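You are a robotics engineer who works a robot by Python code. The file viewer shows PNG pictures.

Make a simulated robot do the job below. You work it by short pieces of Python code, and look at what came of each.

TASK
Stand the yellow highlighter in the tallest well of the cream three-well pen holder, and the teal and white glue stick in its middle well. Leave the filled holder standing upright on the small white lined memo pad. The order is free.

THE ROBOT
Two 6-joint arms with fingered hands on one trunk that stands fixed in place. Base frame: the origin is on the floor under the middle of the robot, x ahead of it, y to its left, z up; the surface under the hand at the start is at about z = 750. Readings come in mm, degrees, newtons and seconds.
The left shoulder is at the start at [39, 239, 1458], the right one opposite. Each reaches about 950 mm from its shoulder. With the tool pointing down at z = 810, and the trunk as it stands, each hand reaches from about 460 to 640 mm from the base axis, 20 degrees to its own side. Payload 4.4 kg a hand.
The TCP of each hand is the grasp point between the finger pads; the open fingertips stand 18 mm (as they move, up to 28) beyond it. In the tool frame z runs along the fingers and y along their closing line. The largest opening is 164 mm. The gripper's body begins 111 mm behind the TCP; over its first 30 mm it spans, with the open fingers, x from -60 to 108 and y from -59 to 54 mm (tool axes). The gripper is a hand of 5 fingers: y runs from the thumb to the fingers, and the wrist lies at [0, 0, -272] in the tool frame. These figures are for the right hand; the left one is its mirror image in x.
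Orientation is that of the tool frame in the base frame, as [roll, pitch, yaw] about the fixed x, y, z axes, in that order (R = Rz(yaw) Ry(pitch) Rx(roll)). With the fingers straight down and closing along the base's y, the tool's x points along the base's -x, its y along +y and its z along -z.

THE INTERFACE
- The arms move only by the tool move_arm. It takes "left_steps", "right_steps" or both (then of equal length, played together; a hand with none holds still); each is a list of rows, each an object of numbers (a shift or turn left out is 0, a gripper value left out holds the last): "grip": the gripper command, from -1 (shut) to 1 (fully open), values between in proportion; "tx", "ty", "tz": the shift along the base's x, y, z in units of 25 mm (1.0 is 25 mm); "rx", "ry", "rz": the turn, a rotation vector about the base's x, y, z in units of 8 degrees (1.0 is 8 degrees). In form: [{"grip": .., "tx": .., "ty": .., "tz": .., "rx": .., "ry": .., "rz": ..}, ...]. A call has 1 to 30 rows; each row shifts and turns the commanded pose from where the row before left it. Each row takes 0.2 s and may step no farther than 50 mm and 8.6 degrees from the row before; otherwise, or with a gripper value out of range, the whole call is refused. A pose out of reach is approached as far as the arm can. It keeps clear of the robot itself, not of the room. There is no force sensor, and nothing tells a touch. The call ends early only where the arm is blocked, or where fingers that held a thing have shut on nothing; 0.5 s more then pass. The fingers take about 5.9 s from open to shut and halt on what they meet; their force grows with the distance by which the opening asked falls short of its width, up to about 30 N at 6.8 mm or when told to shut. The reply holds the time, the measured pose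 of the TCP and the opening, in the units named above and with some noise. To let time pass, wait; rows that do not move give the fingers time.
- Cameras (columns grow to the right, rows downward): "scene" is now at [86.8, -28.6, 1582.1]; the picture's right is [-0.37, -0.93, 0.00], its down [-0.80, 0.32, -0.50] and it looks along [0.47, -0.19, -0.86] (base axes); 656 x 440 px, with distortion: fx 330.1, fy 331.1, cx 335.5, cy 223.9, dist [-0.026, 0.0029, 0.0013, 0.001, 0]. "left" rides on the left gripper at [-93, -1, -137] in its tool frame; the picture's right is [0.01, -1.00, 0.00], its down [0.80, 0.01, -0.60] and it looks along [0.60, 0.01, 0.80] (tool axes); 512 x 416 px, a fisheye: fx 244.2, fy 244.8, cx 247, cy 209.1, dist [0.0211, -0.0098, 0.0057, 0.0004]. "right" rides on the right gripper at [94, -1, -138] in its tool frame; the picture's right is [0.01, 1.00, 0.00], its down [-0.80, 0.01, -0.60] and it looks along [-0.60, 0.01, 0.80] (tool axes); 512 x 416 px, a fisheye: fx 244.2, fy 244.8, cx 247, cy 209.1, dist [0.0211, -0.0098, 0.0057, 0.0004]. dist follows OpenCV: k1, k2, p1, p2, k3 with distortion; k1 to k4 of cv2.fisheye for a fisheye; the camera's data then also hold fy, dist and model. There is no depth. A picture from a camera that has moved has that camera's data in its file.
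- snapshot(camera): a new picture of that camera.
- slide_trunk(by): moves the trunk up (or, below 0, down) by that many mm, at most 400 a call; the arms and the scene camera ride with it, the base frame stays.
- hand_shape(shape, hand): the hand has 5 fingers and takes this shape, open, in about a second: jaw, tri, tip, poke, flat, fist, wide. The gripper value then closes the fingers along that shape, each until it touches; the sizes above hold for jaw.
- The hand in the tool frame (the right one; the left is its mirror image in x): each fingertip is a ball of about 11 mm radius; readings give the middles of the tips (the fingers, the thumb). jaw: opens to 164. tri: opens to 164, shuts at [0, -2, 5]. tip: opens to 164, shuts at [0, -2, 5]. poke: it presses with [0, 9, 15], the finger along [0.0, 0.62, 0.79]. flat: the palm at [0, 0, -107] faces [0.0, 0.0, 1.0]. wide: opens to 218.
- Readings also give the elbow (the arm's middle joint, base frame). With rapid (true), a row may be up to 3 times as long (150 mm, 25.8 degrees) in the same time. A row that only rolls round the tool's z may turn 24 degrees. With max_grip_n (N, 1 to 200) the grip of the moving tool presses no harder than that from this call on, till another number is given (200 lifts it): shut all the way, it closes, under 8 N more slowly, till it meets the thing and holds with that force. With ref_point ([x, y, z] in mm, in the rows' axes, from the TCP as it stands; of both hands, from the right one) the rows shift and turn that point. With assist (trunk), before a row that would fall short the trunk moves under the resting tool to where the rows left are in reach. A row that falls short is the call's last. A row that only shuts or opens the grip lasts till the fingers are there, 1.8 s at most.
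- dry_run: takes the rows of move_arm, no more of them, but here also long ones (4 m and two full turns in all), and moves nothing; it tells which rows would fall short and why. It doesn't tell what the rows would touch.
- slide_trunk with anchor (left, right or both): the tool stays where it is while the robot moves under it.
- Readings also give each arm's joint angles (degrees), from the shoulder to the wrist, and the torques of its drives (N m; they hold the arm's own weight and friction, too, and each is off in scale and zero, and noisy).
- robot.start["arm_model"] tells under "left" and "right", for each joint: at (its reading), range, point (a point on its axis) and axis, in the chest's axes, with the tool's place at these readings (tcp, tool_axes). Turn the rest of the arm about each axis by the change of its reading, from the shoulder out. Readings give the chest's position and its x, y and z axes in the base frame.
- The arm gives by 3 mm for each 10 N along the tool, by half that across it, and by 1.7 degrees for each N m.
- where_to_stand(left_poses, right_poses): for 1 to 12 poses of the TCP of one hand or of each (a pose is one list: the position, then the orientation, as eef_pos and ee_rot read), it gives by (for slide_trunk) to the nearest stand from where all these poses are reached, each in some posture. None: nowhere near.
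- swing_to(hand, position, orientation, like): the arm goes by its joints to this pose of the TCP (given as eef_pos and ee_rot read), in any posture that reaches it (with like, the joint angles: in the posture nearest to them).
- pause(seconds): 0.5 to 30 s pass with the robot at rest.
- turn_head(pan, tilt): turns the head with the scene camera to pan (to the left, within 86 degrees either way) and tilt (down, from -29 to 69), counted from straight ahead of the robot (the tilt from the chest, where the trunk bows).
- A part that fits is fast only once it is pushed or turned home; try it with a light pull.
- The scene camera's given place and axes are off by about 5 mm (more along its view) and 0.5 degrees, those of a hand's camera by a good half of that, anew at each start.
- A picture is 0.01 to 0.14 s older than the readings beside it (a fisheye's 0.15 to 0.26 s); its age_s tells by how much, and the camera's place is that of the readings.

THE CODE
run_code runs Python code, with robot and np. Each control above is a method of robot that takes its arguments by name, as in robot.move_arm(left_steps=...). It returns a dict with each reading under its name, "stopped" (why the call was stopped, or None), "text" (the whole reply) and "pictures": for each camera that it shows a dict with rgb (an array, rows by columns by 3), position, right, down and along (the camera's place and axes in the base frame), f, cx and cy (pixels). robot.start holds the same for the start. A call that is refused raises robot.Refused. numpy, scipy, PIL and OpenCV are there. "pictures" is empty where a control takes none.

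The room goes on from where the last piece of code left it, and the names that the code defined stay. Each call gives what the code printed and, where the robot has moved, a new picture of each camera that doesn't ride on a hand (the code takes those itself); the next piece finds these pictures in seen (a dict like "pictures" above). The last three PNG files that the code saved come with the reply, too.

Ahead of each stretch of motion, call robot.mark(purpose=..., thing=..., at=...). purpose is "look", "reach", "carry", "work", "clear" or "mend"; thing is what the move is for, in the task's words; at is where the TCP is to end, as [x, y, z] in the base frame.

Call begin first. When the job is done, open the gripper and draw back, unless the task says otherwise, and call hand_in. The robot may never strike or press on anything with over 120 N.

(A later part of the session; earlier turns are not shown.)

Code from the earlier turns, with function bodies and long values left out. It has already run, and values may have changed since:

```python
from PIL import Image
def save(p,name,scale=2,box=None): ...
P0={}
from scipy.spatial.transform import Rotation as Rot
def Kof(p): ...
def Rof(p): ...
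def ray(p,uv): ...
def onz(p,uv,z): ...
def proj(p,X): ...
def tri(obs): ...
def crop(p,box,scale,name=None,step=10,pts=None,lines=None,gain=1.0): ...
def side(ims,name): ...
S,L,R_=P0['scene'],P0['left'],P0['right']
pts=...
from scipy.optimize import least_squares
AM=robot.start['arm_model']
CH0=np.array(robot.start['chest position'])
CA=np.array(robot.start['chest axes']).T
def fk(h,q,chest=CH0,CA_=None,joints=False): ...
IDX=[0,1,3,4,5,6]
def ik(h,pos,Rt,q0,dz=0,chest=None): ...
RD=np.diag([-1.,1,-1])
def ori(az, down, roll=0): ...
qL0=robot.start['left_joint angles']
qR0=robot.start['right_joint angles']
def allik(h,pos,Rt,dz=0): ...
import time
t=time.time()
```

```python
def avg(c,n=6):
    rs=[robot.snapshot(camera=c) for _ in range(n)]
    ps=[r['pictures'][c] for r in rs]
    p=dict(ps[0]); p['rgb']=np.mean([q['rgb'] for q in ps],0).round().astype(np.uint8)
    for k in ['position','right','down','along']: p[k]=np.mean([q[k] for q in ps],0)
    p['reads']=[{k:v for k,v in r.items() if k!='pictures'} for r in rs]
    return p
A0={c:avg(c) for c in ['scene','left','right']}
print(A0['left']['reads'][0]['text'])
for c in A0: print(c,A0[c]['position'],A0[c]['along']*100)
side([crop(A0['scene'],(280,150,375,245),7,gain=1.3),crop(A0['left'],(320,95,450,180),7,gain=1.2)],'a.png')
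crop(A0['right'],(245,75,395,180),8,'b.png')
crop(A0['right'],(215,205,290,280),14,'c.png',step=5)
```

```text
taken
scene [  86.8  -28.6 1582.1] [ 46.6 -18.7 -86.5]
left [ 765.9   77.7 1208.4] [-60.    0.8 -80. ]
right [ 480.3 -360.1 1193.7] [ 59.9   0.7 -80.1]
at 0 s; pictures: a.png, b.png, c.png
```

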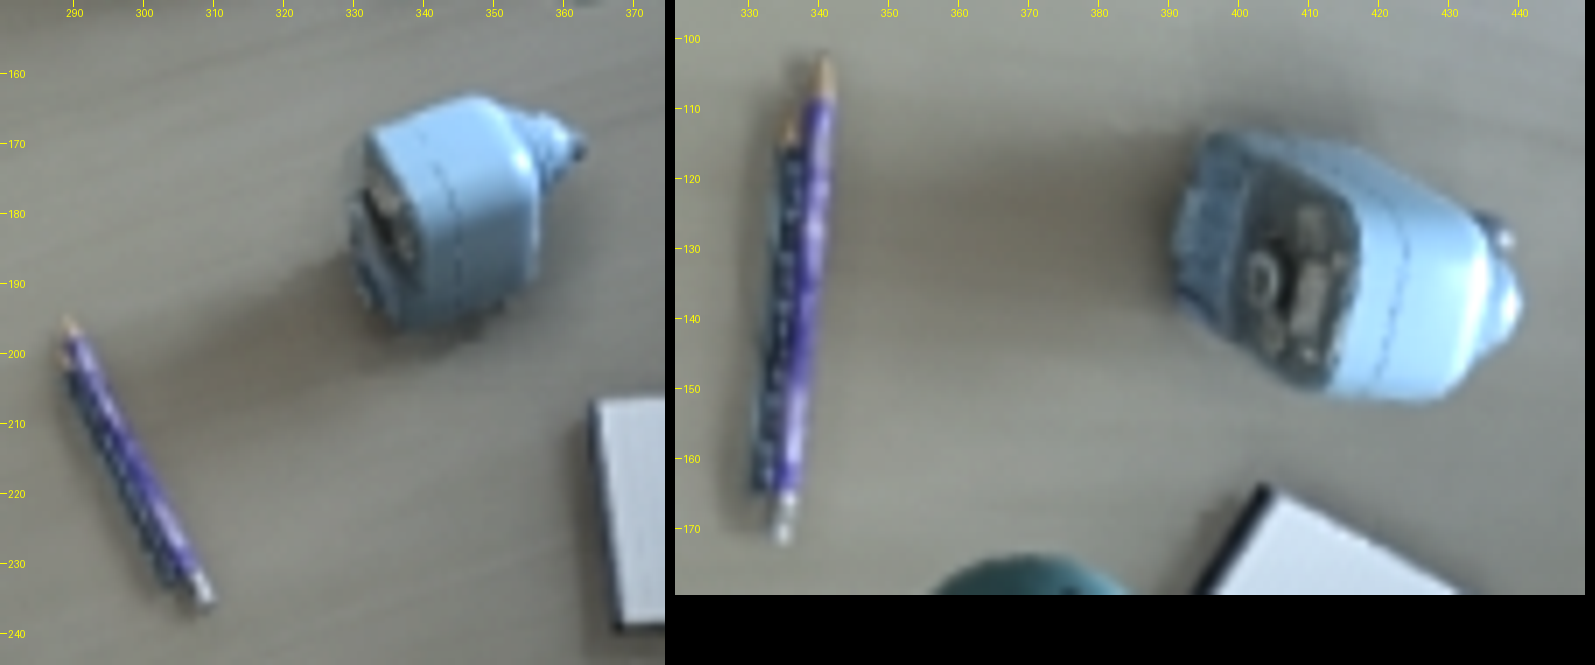

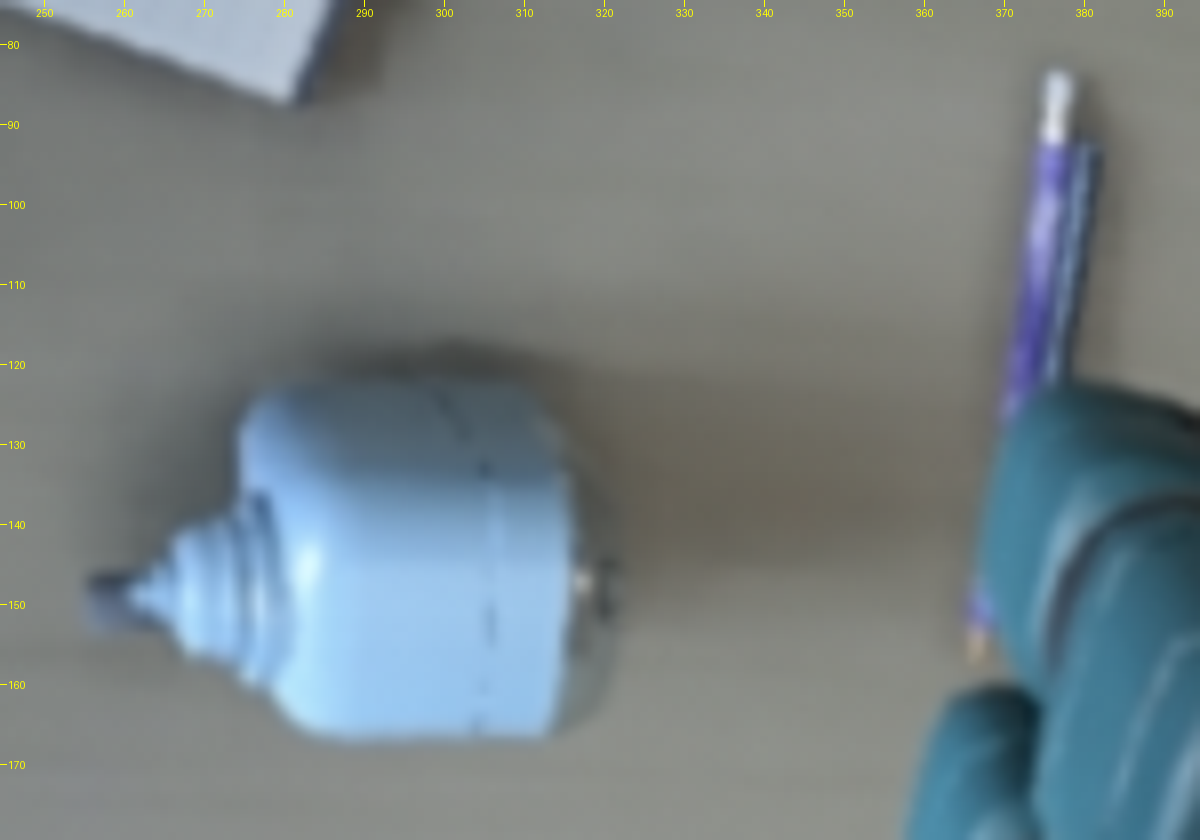

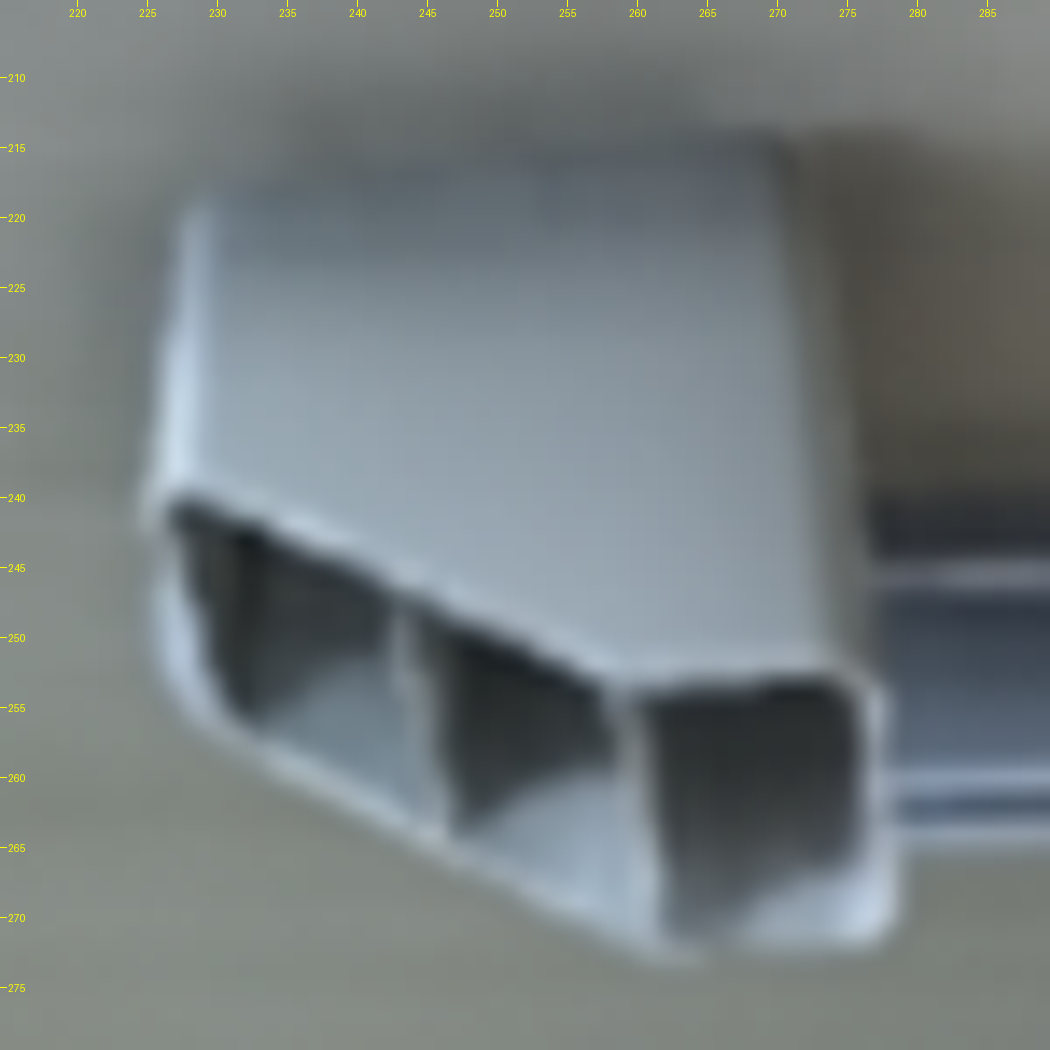

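```python
for c,p in zip(['scene','left','right'],[S,L,R_]): p['cam']=c
pts['pencil_tip']=[(S,(288.9,194.8)),(L,(341,102)),(R_,(366.2,158))]
pts['pencil_end']=[(S,(309.2,236)),(L,(334.8,172.3)),(R_,(376.6,83.3))]
pts['pencil_fer']=[(S,(307,231)),(L,(335.4,164.8)),(R_,(376.1,92.2))]
pts['pencil2_end']=[(S,(304,233.5)),(L,(331.4,165)),(R_,(380.5,92.5))]
CAL={c:np.zeros(6) for c in ['scene','left','right']}
def corr(p,x=None):
    x=CAL[p['cam']] if x is None else x
    Rm=Rof(p); q=dict(p); q['position']=p['position']+Rm@x[:3]
    R2=Rm@Rot.from_rotvec(np.radians(x[3:])).as_matrix()
    q['right'],q['down'],q['along']=R2.T
    return q
SIG={'scene':np.array([5,5,8,.5,.5,.5]),'left':np.array([3,3,4,.3,.3,.3]),'right':np.array([3,3,4,.3,.3,.3])}
def ba(pts,w={},k=1,verbose=True):
    names=list(pts); X0=np.array([tri(pts[n])[0] for n in names]); cams=['scene','left','right']
    def f(x):
        C={c:x[6*i:6*i+6] for i,c in enumerate(cams)}; X=x[18:].reshape(-1,3); r=[C[c]/SIG[c]/k for c in cams]
        for n,Xi in zip(names,X):
            for p,uv in pts[n]: r.append((proj(corr(p,C[p['cam']]),Xi)[0]-uv)/w.get(n,.4))
        return np.concatenate(r)
    s=least_squares(f,np.r_[np.zeros(18),X0.ravel()],loss='soft_l1',f_scale=2)
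    C={c:s.x[6*i:6*i+6] for i,c in enumerate(cams)}; X=dict(zip(names,s.x[18:].reshape(-1,3)))
    if verbose:
        for c in cams: print(c,np.round(C[c],2).tolist())
        for n in names: print(n,X[n],[np.round(proj(corr(p,C[p['cam']]),X[n])[0]-uv,1).tolist() for p,uv in pts[n]])
    return C,X
W={k:1.0 for k in pts if k.startswith('hold')}; W.update(glue_bot=.7,glue_top=.6,hl_cap=.7)
C_,X_=ba(pts,W)
CAL.update(C_)
print('sharpener top',tri([(corr(S),(339,167.5)),(corr(L),(424,130)),(corr(R_),(304.5,163))]), tri([(corr(S),(362.5,171)),(corr(R_),(255.5,150))]))
```

```text
scene [-0.15, 3.4, 1.09, -0.41, -0.2, 0.24]
left [0.69, 2.06, -6.31, -0.28, 0.12, 0.07]
right [0.29, -1.03, 5.64, -0.06, -0.15, -0.16]
glue_top [723.4 235.1 839.4] [[0.1, -0.1], [0.0, -0.2], [0.4, -0.3]]
glue_bot [724.3 233.5 745. ] [[0.1, 0.1], [-0.1, 0.2], [-0.2, 0.3]]
hl_white [464.1 184.9 752.7] [[-0.1, 0.0], [-0.0, 0.2], [-0.2, 0.1]]
hl_cap [340.9 191.1 750.5] [[0.3, -0.1], [-0.4, 0.1]]
pad_FL [ 546.3 -302.3  751.3] [[-0.4, -0.0], [-0.1, 0.2], [-0.2, 0.0]]
pad_FR [ 502.  -433.9  751.6] [[0.1, 0.1], [0.1, 0.0], [0.0, 0.0]]
pad_NR [ 402.1 -399.8  753.3] [[0.0, 0.1], [0.1, -0.0], [0.0, 0.0]]
pad_NL [ 444.7 -268.6  752.5] [[0.1, 0.1], [0.1, 0.1]]
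hold_top_NL [ 826.9 -299.3  867.1] [[0.4, 0.7], [0.3, -0.2], [0.2, 0.2]]
hold_bot_NL [ 829.4 -302.3  744.1] [[-0.2, 0.4], [0.5, -0.2], [0.1, -0.2]]
hold_top_FL [ 888.2 -290.3  864.5] [[-0.1, -0.6], [0.1, -0.4]]
hold_top_N1 [ 831.3 -332.7  865.5] [[0.6, -0.5], [-0.7, 0.2], [0.0, 0.4]]
hold_top_F1 [ 904.1 -325.2  855.2] [[-0.0, -0.2], [0.0, -0.1]]
pencil_tip [ 675.2 -107.   747. ] [[-0.2, 0.0], [0.0, 0.1], [-0.1, 0.0]]
pencil_end [ 516.9 -118.3  747.7] [[0.3, 0.1], [0.1, -0.3], [0.4, -0.1]]
pencil_fer [ 534.8 -116.6  747.3] [[-0.1, 0.2], [0.2, 0.0], [0.0, 0.1]]
pencil2_end [ 533.2 -106.7  746.3] [[-0.1, -0.5], [-0.2, 0.1], [-0.2, -0.2]]
sharpener top (array([ 658.6, -264.2,  823.7]), [array([-0.6, -0.1]), array([-0.2,  0.6]), array([-1.1,  0.1])]) (array([ 658.6, -344.1,  771.3]), [array([-0.3, -0.3]), array([-0.4, -0.6])])
at 0 s; pictures: none, as the robot has not moved
```

```python
robot.mark(purpose="reach",thing="yellow highlighter",at=[450,185,768])
r=robot.hand_shape(shape='tip',hand='left')
print(r['text'])
ST=r
def snap(c):
    p=robot.snapshot(camera=c)['pictures'][c]; p['cam']=c; return p
L1=snap('left'); save(L1,'a.png',2)
```

```text
clock: 0.9
left_eef_pos: [672.9, 79.8, 1072.7]
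left_ee_rot: [179.9, -0.2, -179.8]
left_grip_width: 164.1
left_shape: tip
left_fingertips: [[-43.0, 93.1, 6.5], [-13.1, 92.3, 5.9], [13.5, 93.5, 5.5], [43.0, 92.9, 6.0], [-0.5, -97.7, 3.1]]
left_joint angles: [62.6, -0.2, 0.0, 44.8, 8.8, -103.4, 107.9]
left_joint torques: [30.73, 5.74, 0.83, 9.32, -0.31, -0.39, 0.21]
left_elbow: [356.2, 173.1, 1302.1]
right_eef_pos: [573.4, -359.3, 1056.8]
right_ee_rot: [-179.9, -0.1, -179.9]
right_grip_width: 163.9
right_shape: jaw
right_fingertips: [[42.9, 93.6, 6.7], [13.8, 92.5, 7.0], [-13.7, 92.7, 6.9], [-43.5, 93.4, 7.3], [0.0, -96.4, 4.0]]
right_joint angles: [35.4, 27.3, 0.0, 81.4, 28.3, -115.8, -83.2]
right_joint torques: [21.89, 9.52, -0.45, 7.51, 0.17, 0.01, -0.15]
right_elbow: [258.2, -382.1, 1216.1]
trunk travel left (down, up): [-698.0, 43.0]
chest position: [11.7, -2.9, 1445.1]
chest axes: [[1.0, 0.0, -0.0083], [0.0, 1.0, 0.002], [0.0083, -0.002, 1.0]]
head pan, tilt: [-21.8, 59.4]
at 1 s; pictures: scene, a.png
```

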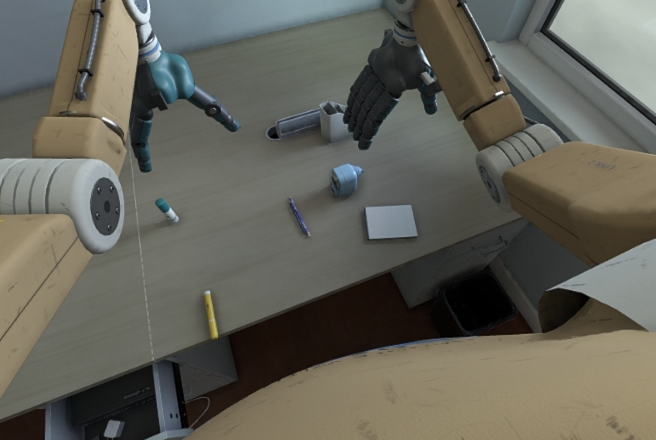

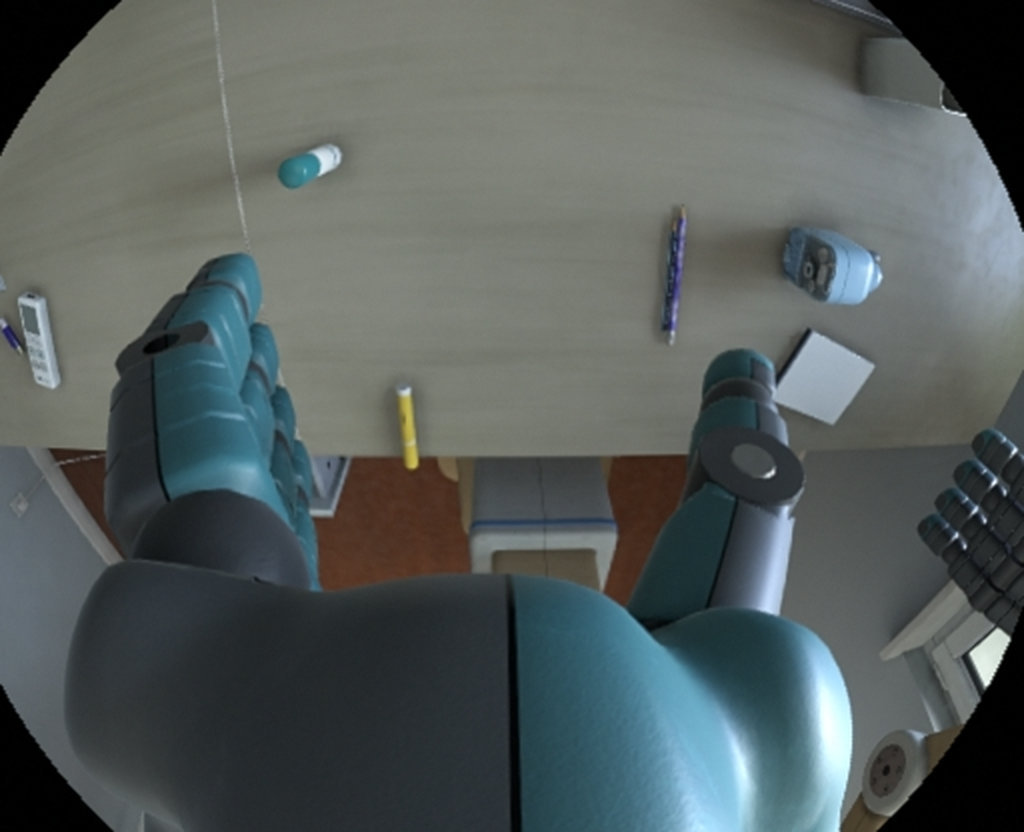

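```python
from scipy.spatial.transform import Slerp
def Rread(r,h): return Rot.from_euler('xyz',r[h+'_ee_rot'],degrees=True).as_matrix()
def eul(Rm): return Rot.from_matrix(Rm).as_euler('xyz',degrees=True)
CMD={h:[(np.array(ST[h+'_eef_pos'])+robot.start[h+'_eef_pos'])/2,Rread(ST,h)] for h in ['left','right']}
def g_of(w): return float(np.clip(w/82-1,-1,1))
def ease(N,a=0.25):
    t=(np.arange(N)+.5)/N; v=np.minimum(1,np.minimum(t,1-t)/a) if a>0 else np.ones(N); s=np.cumsum(v); return s/s[-1]
def bez(P,s):
    P=[np.array(p,float) for p in P]
    while len(P)>1: P=[a*(1-s)+b*s for a,b in zip(P[:-1],P[1:])]
    return P[0]
def path(h,pos,Rt=None,N=10,via=[],a=.25,rs=(0,1),start=None):
    p0,R0=CMD[h] if start is None else start; Rt=R0 if Rt is None else Rt
    sl=Slerp([0,1],Rot.from_matrix([R0,Rt]))
    return [(bez([p0]+list(via)+[pos],s),sl(np.clip((s-rs[0])/(rs[1]-rs[0]),0,1)).as_matrix()) for s in ease(N,a)]
def rows(h,poses,w=None):
    p0,R0=CMD[h]; out=[]
    for i,(p,Rm) in enumerate(poses):
        d=(p-p0)/25; rv=np.degrees(Rot.from_matrix(Rm@R0.T).as_rotvec())/8
        row=dict(tx=d[0],ty=d[1],tz=d[2],rx=rv[0],ry=rv[1],rz=rv[2]); row={k:round(float(v),5) for k,v in row.items()}
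        wi=w[i] if isinstance(w,(list,np.ndarray)) else w
        if wi is not None: row['grip']=g_of(wi)
        out.append(row); p0,R0=p,Rm
    return out
def chk(h,poses,every=4):
    q=ST[h+'_joint angles']; ch=np.array(ST['chest position']); off=np.array(ST[h+'_eef_pos'])-fk(h,q,ch)[0]
    for i,(p,Rm) in enumerate(poses):
        q,e=ik(h,p-off,Rm,q,chest=ch)
        if i%every==0 or e>1 or i==len(poses)-1: print(h,i,p,q,round(e,1))
def show(r,hs=('left','right')):
    print('stopped:',r['stopped'],'clock',r['clock'])
    for h in hs:
        print(h,'pos',r[h+'_eef_pos'],'err',np.array(r[h+'_eef_pos'])-CMD[h][0],'roterr',np.degrees(Rot.from_matrix(Rread(r,h)@CMD[h][1].T).as_rotvec()),'w',r[h+'_grip_width'])
        print('   tips',r[h+'_fingertips']); print('   q',r[h+'_joint angles'],'tau',r[h+'_joint torques'])
LOG=[]
def go(Lp=None,Rp=None,wl=None,wr=None,dry=False,**kw):
    global ST
    a={}
    if Lp is not None: a['left_steps']=rows('left',Lp,wl)
    if Rp is not None: a['right_steps']=rows('right',Rp,wr)
    if dry:
        print(robot.dry_run(**a)['text']); return
    r=robot.move_arm(**a,**kw); ST=r; LOG.append({k:v for k,v in r.items() if k!='pictures'})
    if Lp is not None: CMD['left']=list(Lp[-1])
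    if Rp is not None: CMD['right']=list(Rp[-1])
    show(r,[h for h,x in (('left',Lp),('right',Rp)) if x is not None])
    if r['stopped']: print(r['text'])
    return r
qRn=[50,18,0,40,20,-30,90]
for dz in (-200,-230,-260):
    print(dz)
    for nm,h,pos,Rt in [('hold40','right',[851-8,-347,803+5],ori(7.5,40,180)),('pad','right',[462,-347,812],ori(-18,40,180)),('fill','right',[570,-50,850],ori(35,40,180)),('fill','right',[600,0,850],ori(35,40,180)),
        ('glue45','left',[715,235,838],ori(-10,45)),('ins45','left',[575,-40,930],ori(-55,45)),('ins0','left',[560,-15,940],ori(-55,0)),('ins0','left',[590,35,940],ori(-55,0))]:
        q,e=ik(h,np.array(pos,float),Rt,qL0 if h=='left' else qRn,dz); print('  ',nm,pos,q,round(e,1))
for dn in (90,100,110,120):
    print(dn,ik('left',np.array([452.,185,768]),ori(-3,dn),qL0,0))
N=28
Lp=path('left',[452,185.5,850],ori(-3,90),N)
p0=CMD['right'][0]
for sg in (1,-1):
    Rp=[(p0+(np.array([800,-353,1110])-p0)*s,ori(7.5*s,90-50*s,sg*180*s)) for s in ease(N,.18)]
    chk('right',Rp,6)
```

```text
-200
   hold40 [843, -347, 808] [ 48.6  21.4   0.   31.3  39.6 -33.9  64.6] 0.0
   pad [462, -347, 812] [-16.1   5.2   0.  126.4  -8.4 -62.8 107.7] 0.0
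   fill [570, -50, 850] [  7.4 -12.5   0.  109.7  15.1 -74.8  55.6] 0.0
   fill [600, 0, 850] [ 12.5 -18.    0.  101.8   8.9 -71.1  56. ] 0.0
   glue45 [715, 235, 838] [ 25.6  11.8   0.   85.3  15.5 -64.9  86.8] 0.0
   ins45 [575, -40, 930] [ 25.8 -13.3   0.  103.6  19.8 -94.4  52.5] 0.0
   ins0 [560, -15, 940] [  4.6  -4.4   0.   98.6  76.5 -55.3  15.7] 0.0
   ins0 [590, 35, 940] [  9.    5.3   0.   93.2  86.4 -52.9  14.9] 0.0
-230
   hold40 [843, -347, 808] [ 46.7  22.4   0.   40.   35.5 -39.7  70.5] 0.0
   pad [462, -347, 812] [-14.5   6.9   0.  130.6  -7.5 -68.7 108.2] 0.0
   fill [570, -50, 850] [  9.5 -12.5   0.  112.9  14.2 -79.5  57.9] 0.0
   fill [600, 0, 850] [ 14.5 -18.4   0.  105.    7.8 -75.7  57.8] 0.0
   glue45 [715, 235, 838] [ 27.   12.8   0.   88.5  16.  -69.2  88.2] 0.0
   ins45 [575, -40, 930] [ 28.8 -12.5   0.  105.4  20.5 -98.   55.6] 0.0
   ins0 [560, -15, 940] [  5.4  -4.4   0.  102.9  72.9 -56.4  21.9] 0.0
   ins0 [590, 35, 940] [  9.8   5.9   0.   97.6  83.2 -53.2  21.2] 0.0
-260
   hold40 [843, -347, 808] [ 46.   23.5   0.   46.1  33.5 -44.6  74.3] 0.0
   pad [462, -347, 812] [-12.3   9.1   0.  134.5  -6.4 -75.  109.3] 0.0
   fill [570, -50, 850] [ 12.1 -12.2   0.  115.8  13.7 -84.2  60.4] 0.0
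   fill [600, 0, 850] [ 16.8 -18.5   0.  107.8   7.  -80.2  59.7] 0.0
   glue45 [715, 235, 838] [ 28.7  14.    0.   91.2  16.7 -73.4  89.6] 0.0
   ins45 [575, -40, 930] [  32.1  -11.4    0.   106.9   21.7 -101.4   58.9] 0.0
   ins0 [560, -15, 940] [  6.7  -4.3   0.  106.9  69.6 -57.6  27.9] 0.0
   ins0 [590, 35, 940] [ 10.9   6.7   0.  101.5  80.2 -53.6  27.5] 0.0
90 (array([ 13.6,  -3.5,   0. ,  70.2,  -3. , -83.1,  92.2]), np.float64(2.1579538313514677e-13))
100 (array([ 23. ,  -1.4,   0. ,  56.6,   0.7, -88.5,  94.1]), np.float64(6.369640289774819e-12))
110 (array([ 36. ,   0.5,   0. ,  33.5,   5.6, -87.7,  94.9]), np.float64(3.6812302302991486e-13))
120 (array([ 48.1,   1.5,   0. ,  10.1,   9.9, -83. ,  93.6]), np.float64(23.312786624703374))
right 0 [ 574.5 -359.2 1057.1] [  35.5   27.5    0.    80.7   28.6 -115.   -82.6] 3.7
right 1 [ 577.5 -359.1 1057.8] [  35.6   27.4    0.    81.    28.4 -115.   -80.2] 1.0
right 6 [ 617.7 -358.  1067.3] [  35.8   27.7    0.    81.9   27.9 -107.2  -49.5] 0.0
right 12 [ 676.9 -356.4 1081.1] [ 35.5  27.9   0.   81.5  27.7 -93.5  -4.7] 0.0
right 18 [ 736.1 -354.7 1095. ] [ 35.4  27.8   0.   78.3  28.3 -77.5  39.1] 0.0
right 24 [ 791.2 -353.2 1107.9] [ 36.3  27.1   0.   71.9  30.5 -60.6  77.9] 0.0
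right 27 [ 800. -353. 1110.] [ 36.6  27.    0.   70.4  31.2 -57.7  83.8] 0.0
right 0 [ 574.5 -359.2 1057.1] [  35.5   27.5    0.    80.7   28.6 -115.   -84.1] 3.7
right 1 [ 577.5 -359.1 1057.8] [  35.6   27.4    0.    81.    28.4 -115.   -86.5] 1.0
right 6 [ 617.7 -358.  1067.3] [  35.7   27.7    0.    81.9   27.9 -107.2 -119.7] 0.0
right 12 [ 676.9 -356.4 1081.1] [  35.5   27.9    0.    81.5   27.7  -93.5 -169. ] 0.0
right 13 [ 686.8 -356.1 1083.5] [  33.9   27.6    0.    84.8   26.7  -92.  -172. ] 24.2
right 14 [ 696.6 -355.8 1085.8] [  31.9   27.6    0.    89.4   26.   -90.9 -172. ] 62.6
right 15 [ 706.5 -355.6 1088.1] [  30.    28.2    0.    93.6   26.2  -89.6 -172. ] 101.5
right 16 [ 716.4 -355.3 1090.4] [  27.9   29.7    0.    97.8   27.2  -88.2 -172. ] 140.6
right 17 [ 726.2 -355.  1092.7] [  25.4   32.3    0.   102.5   29.3  -86.5 -172. ] 179.4
right 18 [ 736.1 -354.7 1095. ] [  21.9   36.6    0.   108.2   32.4  -84.1 -172. ] 217.4
right 19 [ 746.  -354.5 1097.3] [  16.1   44.2    0.   115.6   36.4  -78.7 -172. ] 253.6
right 20 [ 755.8 -354.2 1099.6] [ -46.4  147.     0.   102.5   74.7   19.7 -172. ] 229.7
right 21 [ 765.7 -353.9 1102. ] [ -45.5  147.     0.   101.    67.7   19.9 -172. ] 237.3
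right 22 [ 775.5 -353.7 1104.3] [ -44.2  147.     0.   100.    60.8   19.5 -172. ] 246.2
right 23 [ 784.3 -353.4 1106.3] [ -42.7  147.     0.    99.6   54.6   18.7 -172. ] 255.1
right 24 [ 791.2 -353.2 1107.9] [ -41.3  147.     0.    99.6   49.7   17.7 -172. ] 262.6
right 25 [ 796.1 -353.1 1109.1] [ -40.2  147.     0.    99.9   46.1   16.7 -172. ] 268.3
right 26 [ 799.  -353.  1109.8] [ -39.5  147.     0.   100.1   43.9   16.1 -172. ] 271.7
right 27 [ 800. -353. 1110.] [ -39.3  147.     0.   100.2   43.2   15.8 -172. ] 272.9
at 1 s; pictures: none, as the robot has not moved
```

```python
N=28
Lp=path('left',[452,185.5,835],ori(-3,90),N,via=[[470,178,990]])
Rp=[(p0+(np.array([795,-354,1085])-p0)*s,ori(7.5*s,90-50*s,180*s)) for s in ease(N,.18)]
go(Lp,Rp,wl=50,dry=True)
robot.mark(purpose="reach",thing="yellow highlighter",at=[452,185.5,835])
r=go(Lp,Rp,wl=50)
L2=snap('left'); R2=snap('right'); S2=snap('scene'); save(L2,'a.png',2); save(R2,'b.png',2); save(S2,'c.png',2)
```

```text
every row is in reach
left fingertips at the last pose, as now bent (base frame): [[497.0, 278.0, 832.0], [468.0, 279.0, 831.0], [440.0, 281.0, 831.0], [411.0, 282.0, 831.0], [444.0, 90.0, 834.0]]
right fingertips at the last pose, as now bent (base frame): [[838.0, -441.0, 1114.0], [819.0, -443.0, 1092.0], [801.0, -446.0, 1071.0], [783.0, -448.0, 1048.0], [783.0, -257.0, 1083.0]]
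stopped: None clock 7.6
left pos [451.1, 185.9, 836.7] err [-0.9  0.4  1.7] roterr [-0.  -0.4  0.1] w 49.8
   tips [[-43.0, 36.3, 5.3], [-14.0, 35.5, 6.5], [13.6, 35.8, 6.4], [43.3, 36.1, 5.4], [0.2, -39.3, 3.1]]
   q [10.7, -4.6, 0.0, 86.2, -4.1, -95.7, 90.6] tau [15.83, 0.04, 0.79, 9.98, -0.11, -0.38, 0.04]
right pos [793.3, -352.7, 1084.5] err [-1.7  1.3 -0.5] roterr [-0.1  0.1 -0.3] w 163.9
   tips [[42.9, 93.6, 6.7], [13.8, 92.5, 7.0], [-13.7, 92.7, 6.9], [-43.5, 93.4, 7.3], [0.0, -96.4, 4.0]]
   q [34.6, 26.0, 0.0, 70.1, 30.5, -55.0, 83.1] tau [24.1, 10.44, -0.34, 10.05, 0.15, 1.99, -0.24]
at 8 s; pictures: scene, a.png, b.png, c.png
```

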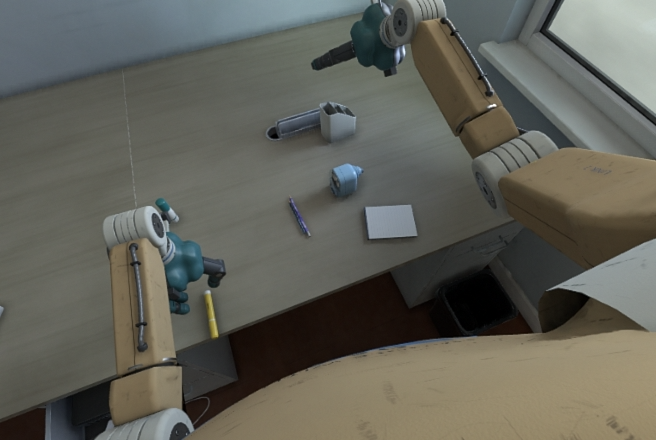

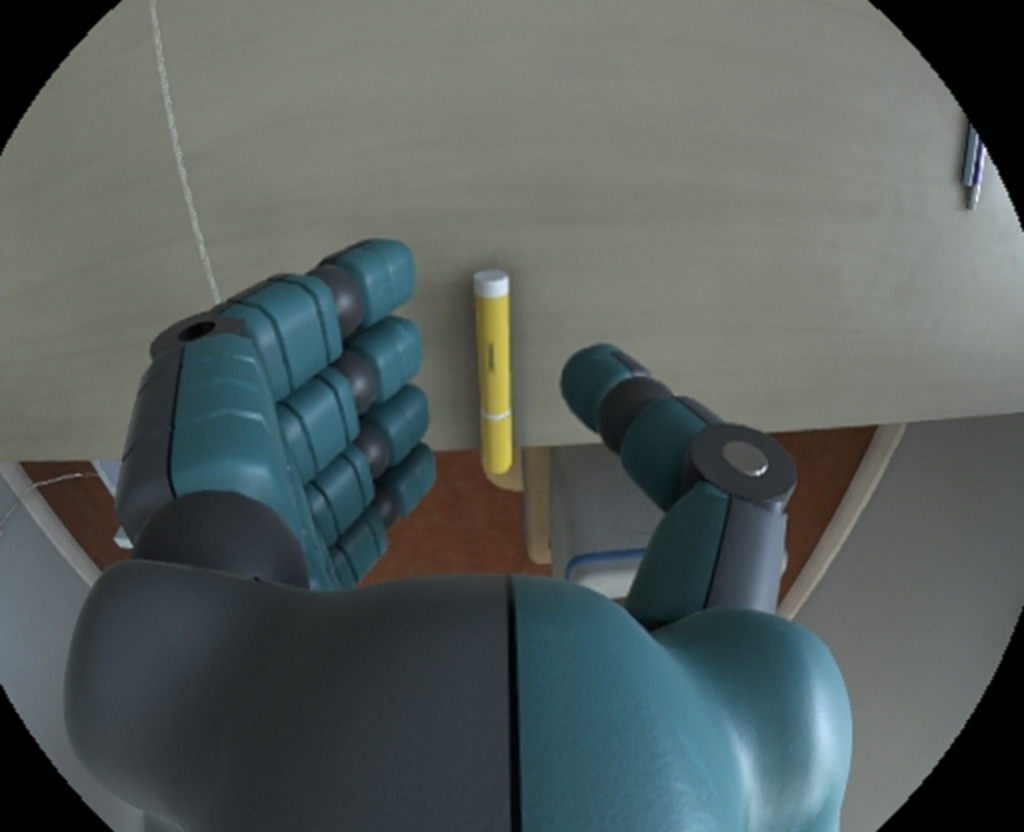

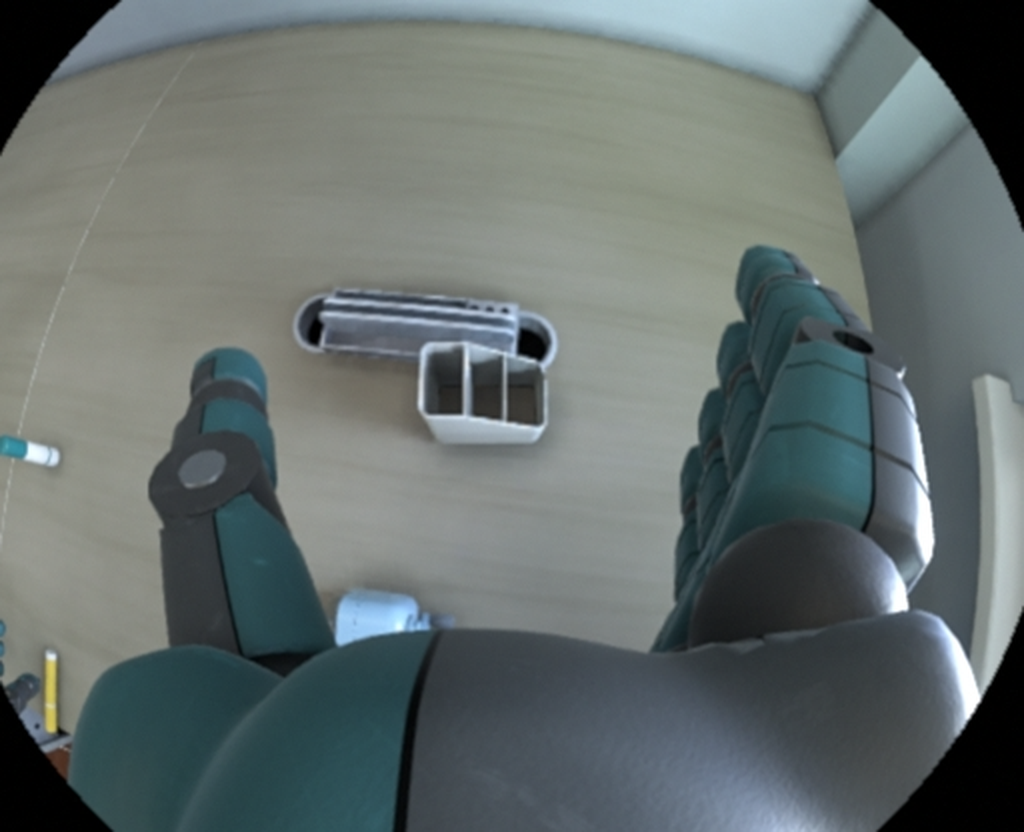

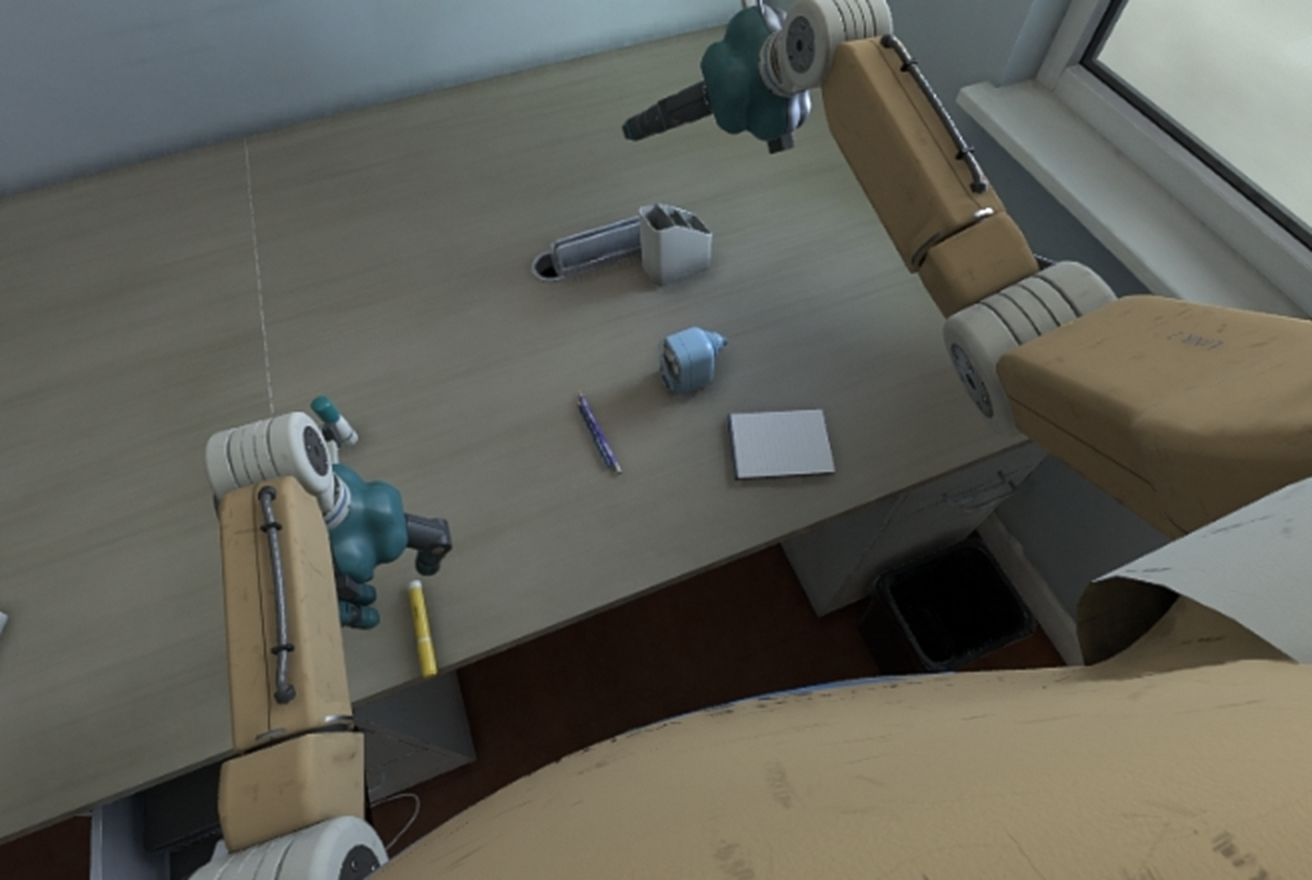

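```python
def avg(c,n=4):
    ps=[snap(c) for _ in range(n)]
    p=dict(ps[0]); p['rgb']=np.mean([q['rgb'] for q in ps],0).round().astype(np.uint8); return p
L2=avg('left');R2=avg('right');S2=avg('scene')
for p in (L2,R2,S2): print(p['position'],p['along']*100)
side([crop(L2,(225,125,270,245),8),crop(L2,(470,50,505,115),10),crop(R2,(10,318,42,372),10),crop(R2,(0,208,40,245),10)],'a.png')
crop(R2,(200,160,285,230),14,'b.png',step=5,gain=1.2)
side([crop(S2,(312,95,365,148),16,step=5,gain=1.5),crop(R2,(140,135,290,195),5)],'c.png')
```

```text
[543.  180.  973.5] [-59.3   3.7 -80.5]
[ 748.  -357.1 1246. ] [ 22.7   2.  -97.4]
[  84.1  -27.9 1582.2] [ 46.7 -18.8 -86.4]
at 8 s; pictures: a.png, b.png, c.png
```

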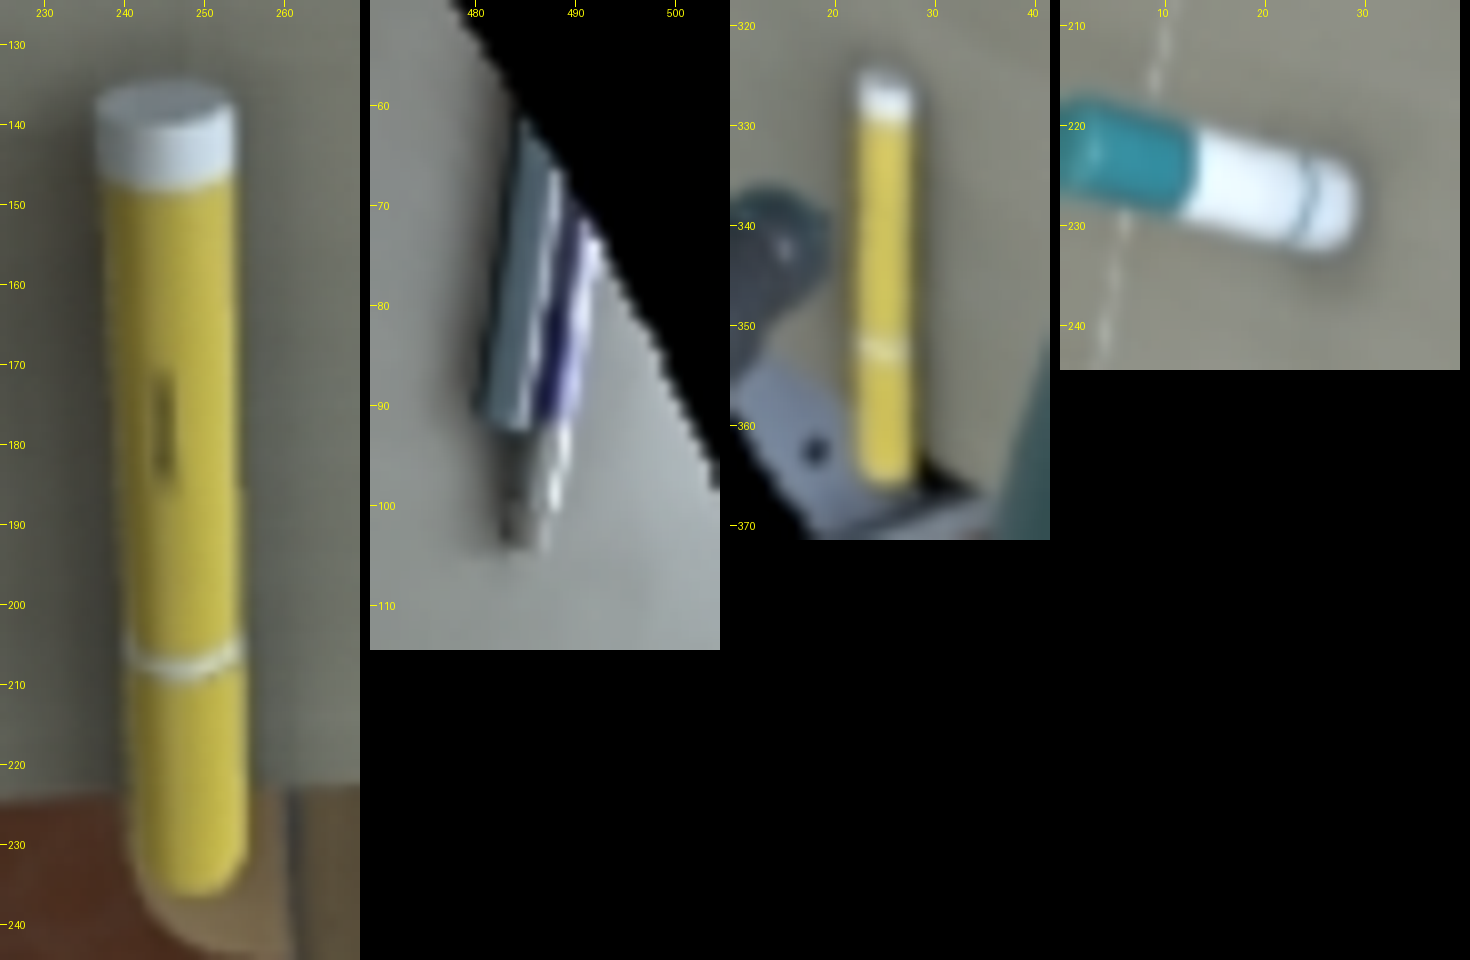

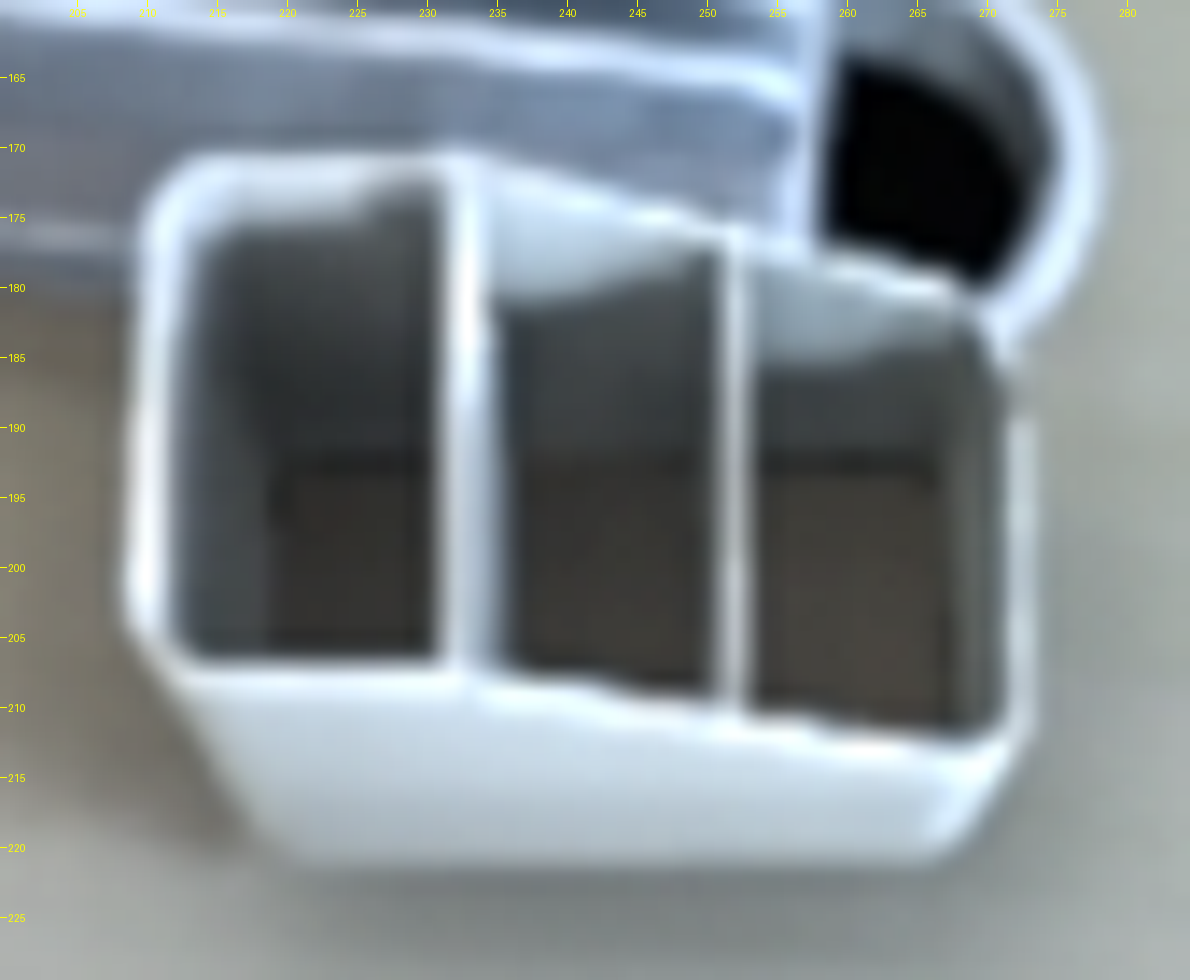

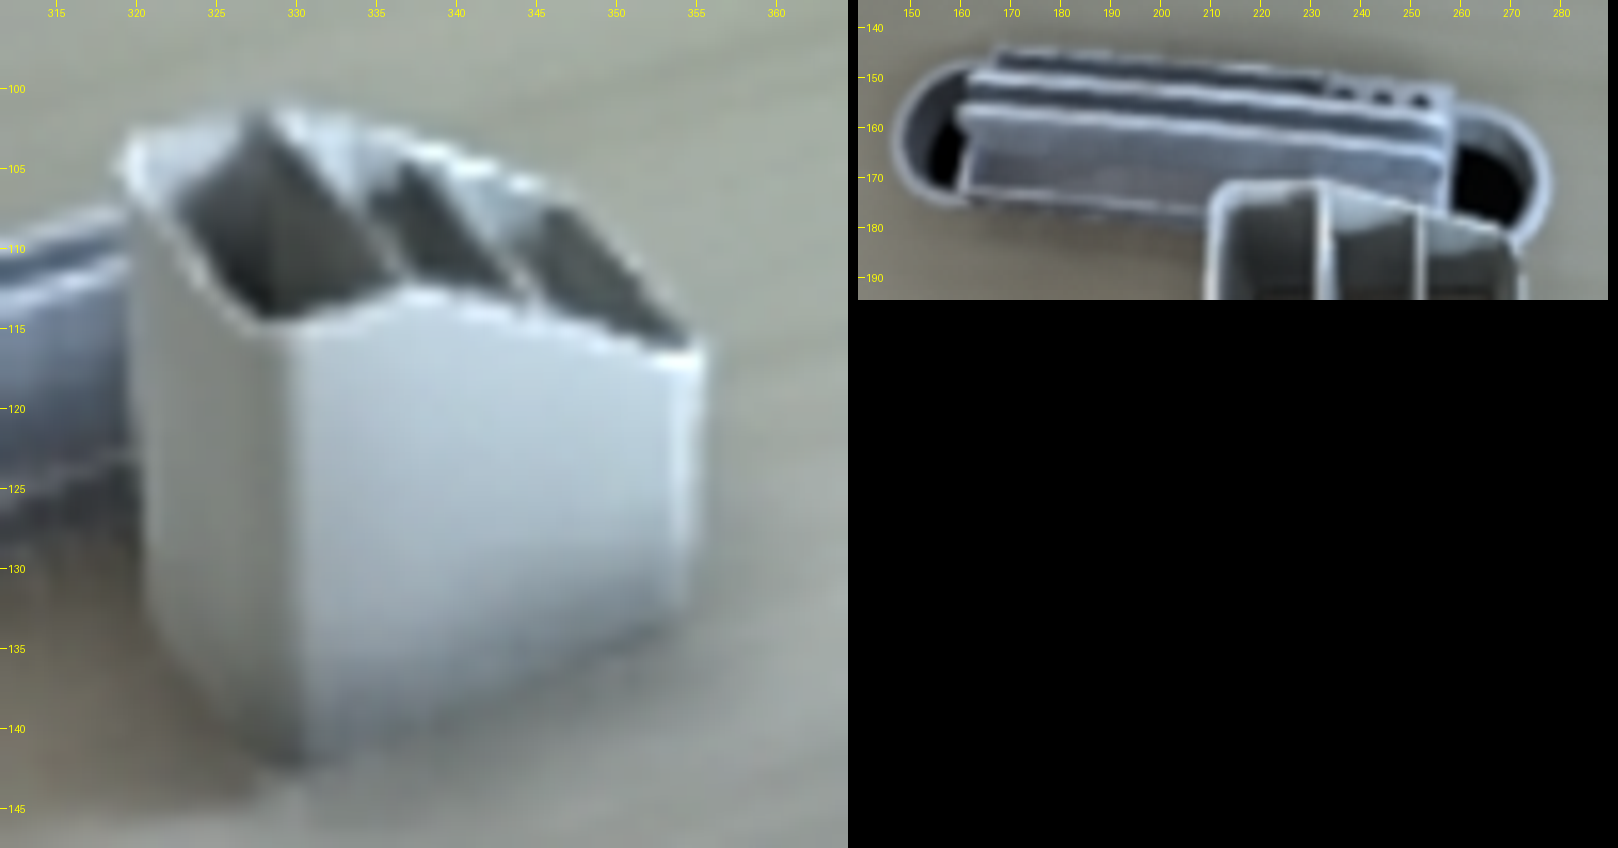

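```python
pts['hl_white']+= [(L2,(245.1,137.3)),(R2,(25,324.3))]
pts['hl_cap']+= [(L2,(248.6,231.5)),(R2,(25.3,364.6))]
pts['glue_bot']+= [(R2,(27,228.2))]
pts['pencil_end']+= [(L2,(485.3,104.5))]
pts['pencil_fer']+= [(L2,(487.6,91.8))]
pts['pencil2_end']+= [(L2,(482.6,91.8))]
for k in ['hold_top_NL','hold_bot_NL','hold_top_FL']: pts.pop(k,None)
pts['hold_top_N1']=[(S2,(337.2,112.6)),(L,(482,57)),(R_,(259,252.6)),(R2,(232,207.6))]
pts['hold_top_F1']=[(S2,(327.8,101)),(R_,(261,272.5)),(R2,(232.2,170.8))]
pts['hold_top_N2']=[(S2,(345.4,114.3)),(R_,(243,246.3)),(R2,(252,210.8))]
pts['hold_top_F2']=[(S2,(336.8,103.5)),(R_,(244.3,264.8)),(R2,(252,176.3))]
W.update({k:.6 for k in pts if k.startswith('hold')})
C_,X_=ba(pts,W); CAL.update(C_)
def ball(p,c,rad=11):
    d=c-p['position']; D=np.linalg.norm(d); d=d/D; a=np.cross(d,[.3,.2,1]); a/=np.linalg.norm(a); b=np.cross(d,a)
    t=np.linspace(0,2*np.pi,40)[:,None]
    return proj(p,c+rad/np.sqrt(1-(rad/D)**2)*(a*np.cos(t)+b*np.sin(t)))
def tipsW(r,h): return np.array(r[h+'_eef_pos'])+np.array(r[h+'_fingertips'])@Rread(r,h).T
crop(L2,(130,105,390,290),5,'a.png',lines=[ball(corr(L2),c) for c in tipsW(ST,'left')],gain=1.3)
crop(L,(50,110,420,290),4,'b.png',lines=[ball(corr(L),c) for c in tipsW(robot.start,'left')],gain=1.3,step=20)
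crop(R2,(70,110,470,290),4,'c.png',lines=[ball(corr(R2),c) for c in tipsW(ST,'right')],gain=1.3,step=20)
ST2=ST
```

```text
scene [-2.38, 4.61, 2.69, -0.14, -0.25, 0.32]
left [1.08, 1.08, -8.16, -0.59, 0.05, -0.11]
right [3.91, 2.46, 4.64, -0.12, -0.05, -0.29]
glue_top [723.3 234.3 845.1] [[0.3, -0.1], [-0.1, -0.0], [0.1, -0.1]]
glue_bot [723.7 232.6 752.2] [[0.3, 0.3], [-0.1, 0.3], [-0.2, 0.5], [0.0, -0.2]]
hl_white [465.5 185.4 758.8] [[-0.2, 0.3], [-0.3, 0.2], [-0.0, 0.3], [0.2, -0.2], [0.1, 0.7]]
hl_cap [343.2 189.6 756.8] [[0.8, -0.2], [0.0, -0.1], [-0.3, 0.3], [0.1, -0.6]]
pad_FL [ 548.3 -298.7  756.2] [[-0.6, -0.0], [0.0, 0.2], [-0.3, -0.0]]
pad_FR [ 504.5 -430.   755.9] [[-0.1, 0.1], [0.2, -0.1], [0.0, -0.1]]
pad_NR [ 404.9 -396.2  757.6] [[-0.0, -0.0], [0.1, -0.1], [0.0, -0.1]]
pad_NL [ 447.2 -265.5  757.3] [[0.1, 0.0], [0.0, 0.0]]
hold_top_N1 [ 832.2 -329.2  868.3] [[0.4, -0.2], [-0.2, -0.0], [-0.2, 0.1], [-0.3, 0.0]]
hold_top_F1 [ 893.5 -320.7  868.2] [[0.1, -0.2], [0.4, -0.2], [0.2, -0.0]]
pencil_tip [ 676.  -104.4  752.9] [[-0.4, 0.2], [0.2, 0.1], [-0.1, 0.0]]
pencil_end [ 519.2 -116.   753. ] [[0.2, 0.0], [0.1, -0.6], [0.2, 0.2], [-0.1, 0.3]]
pencil_fer [ 536.4 -114.5  753.2] [[-0.1, 0.2], [0.2, 0.1], [-0.0, 0.1], [-0.0, -0.0]]
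pencil2_end [ 534.6 -104.8  752.6] [[-0.1, -0.5], [-0.1, 0.4], [-0.1, -0.3], [-0.1, -0.2]]
hold_top_N2 [ 836.8 -360.5  846.6] [[0.8, -0.1], [-0.3, -0.1], [-0.5, -0.3]]
hold_top_F2 [ 898.  -354.3  843.6] [[0.4, -0.1], [1.2, -0.1], [0.6, -0.0]]
at 8 s; pictures: a.png, b.png, c.png
```

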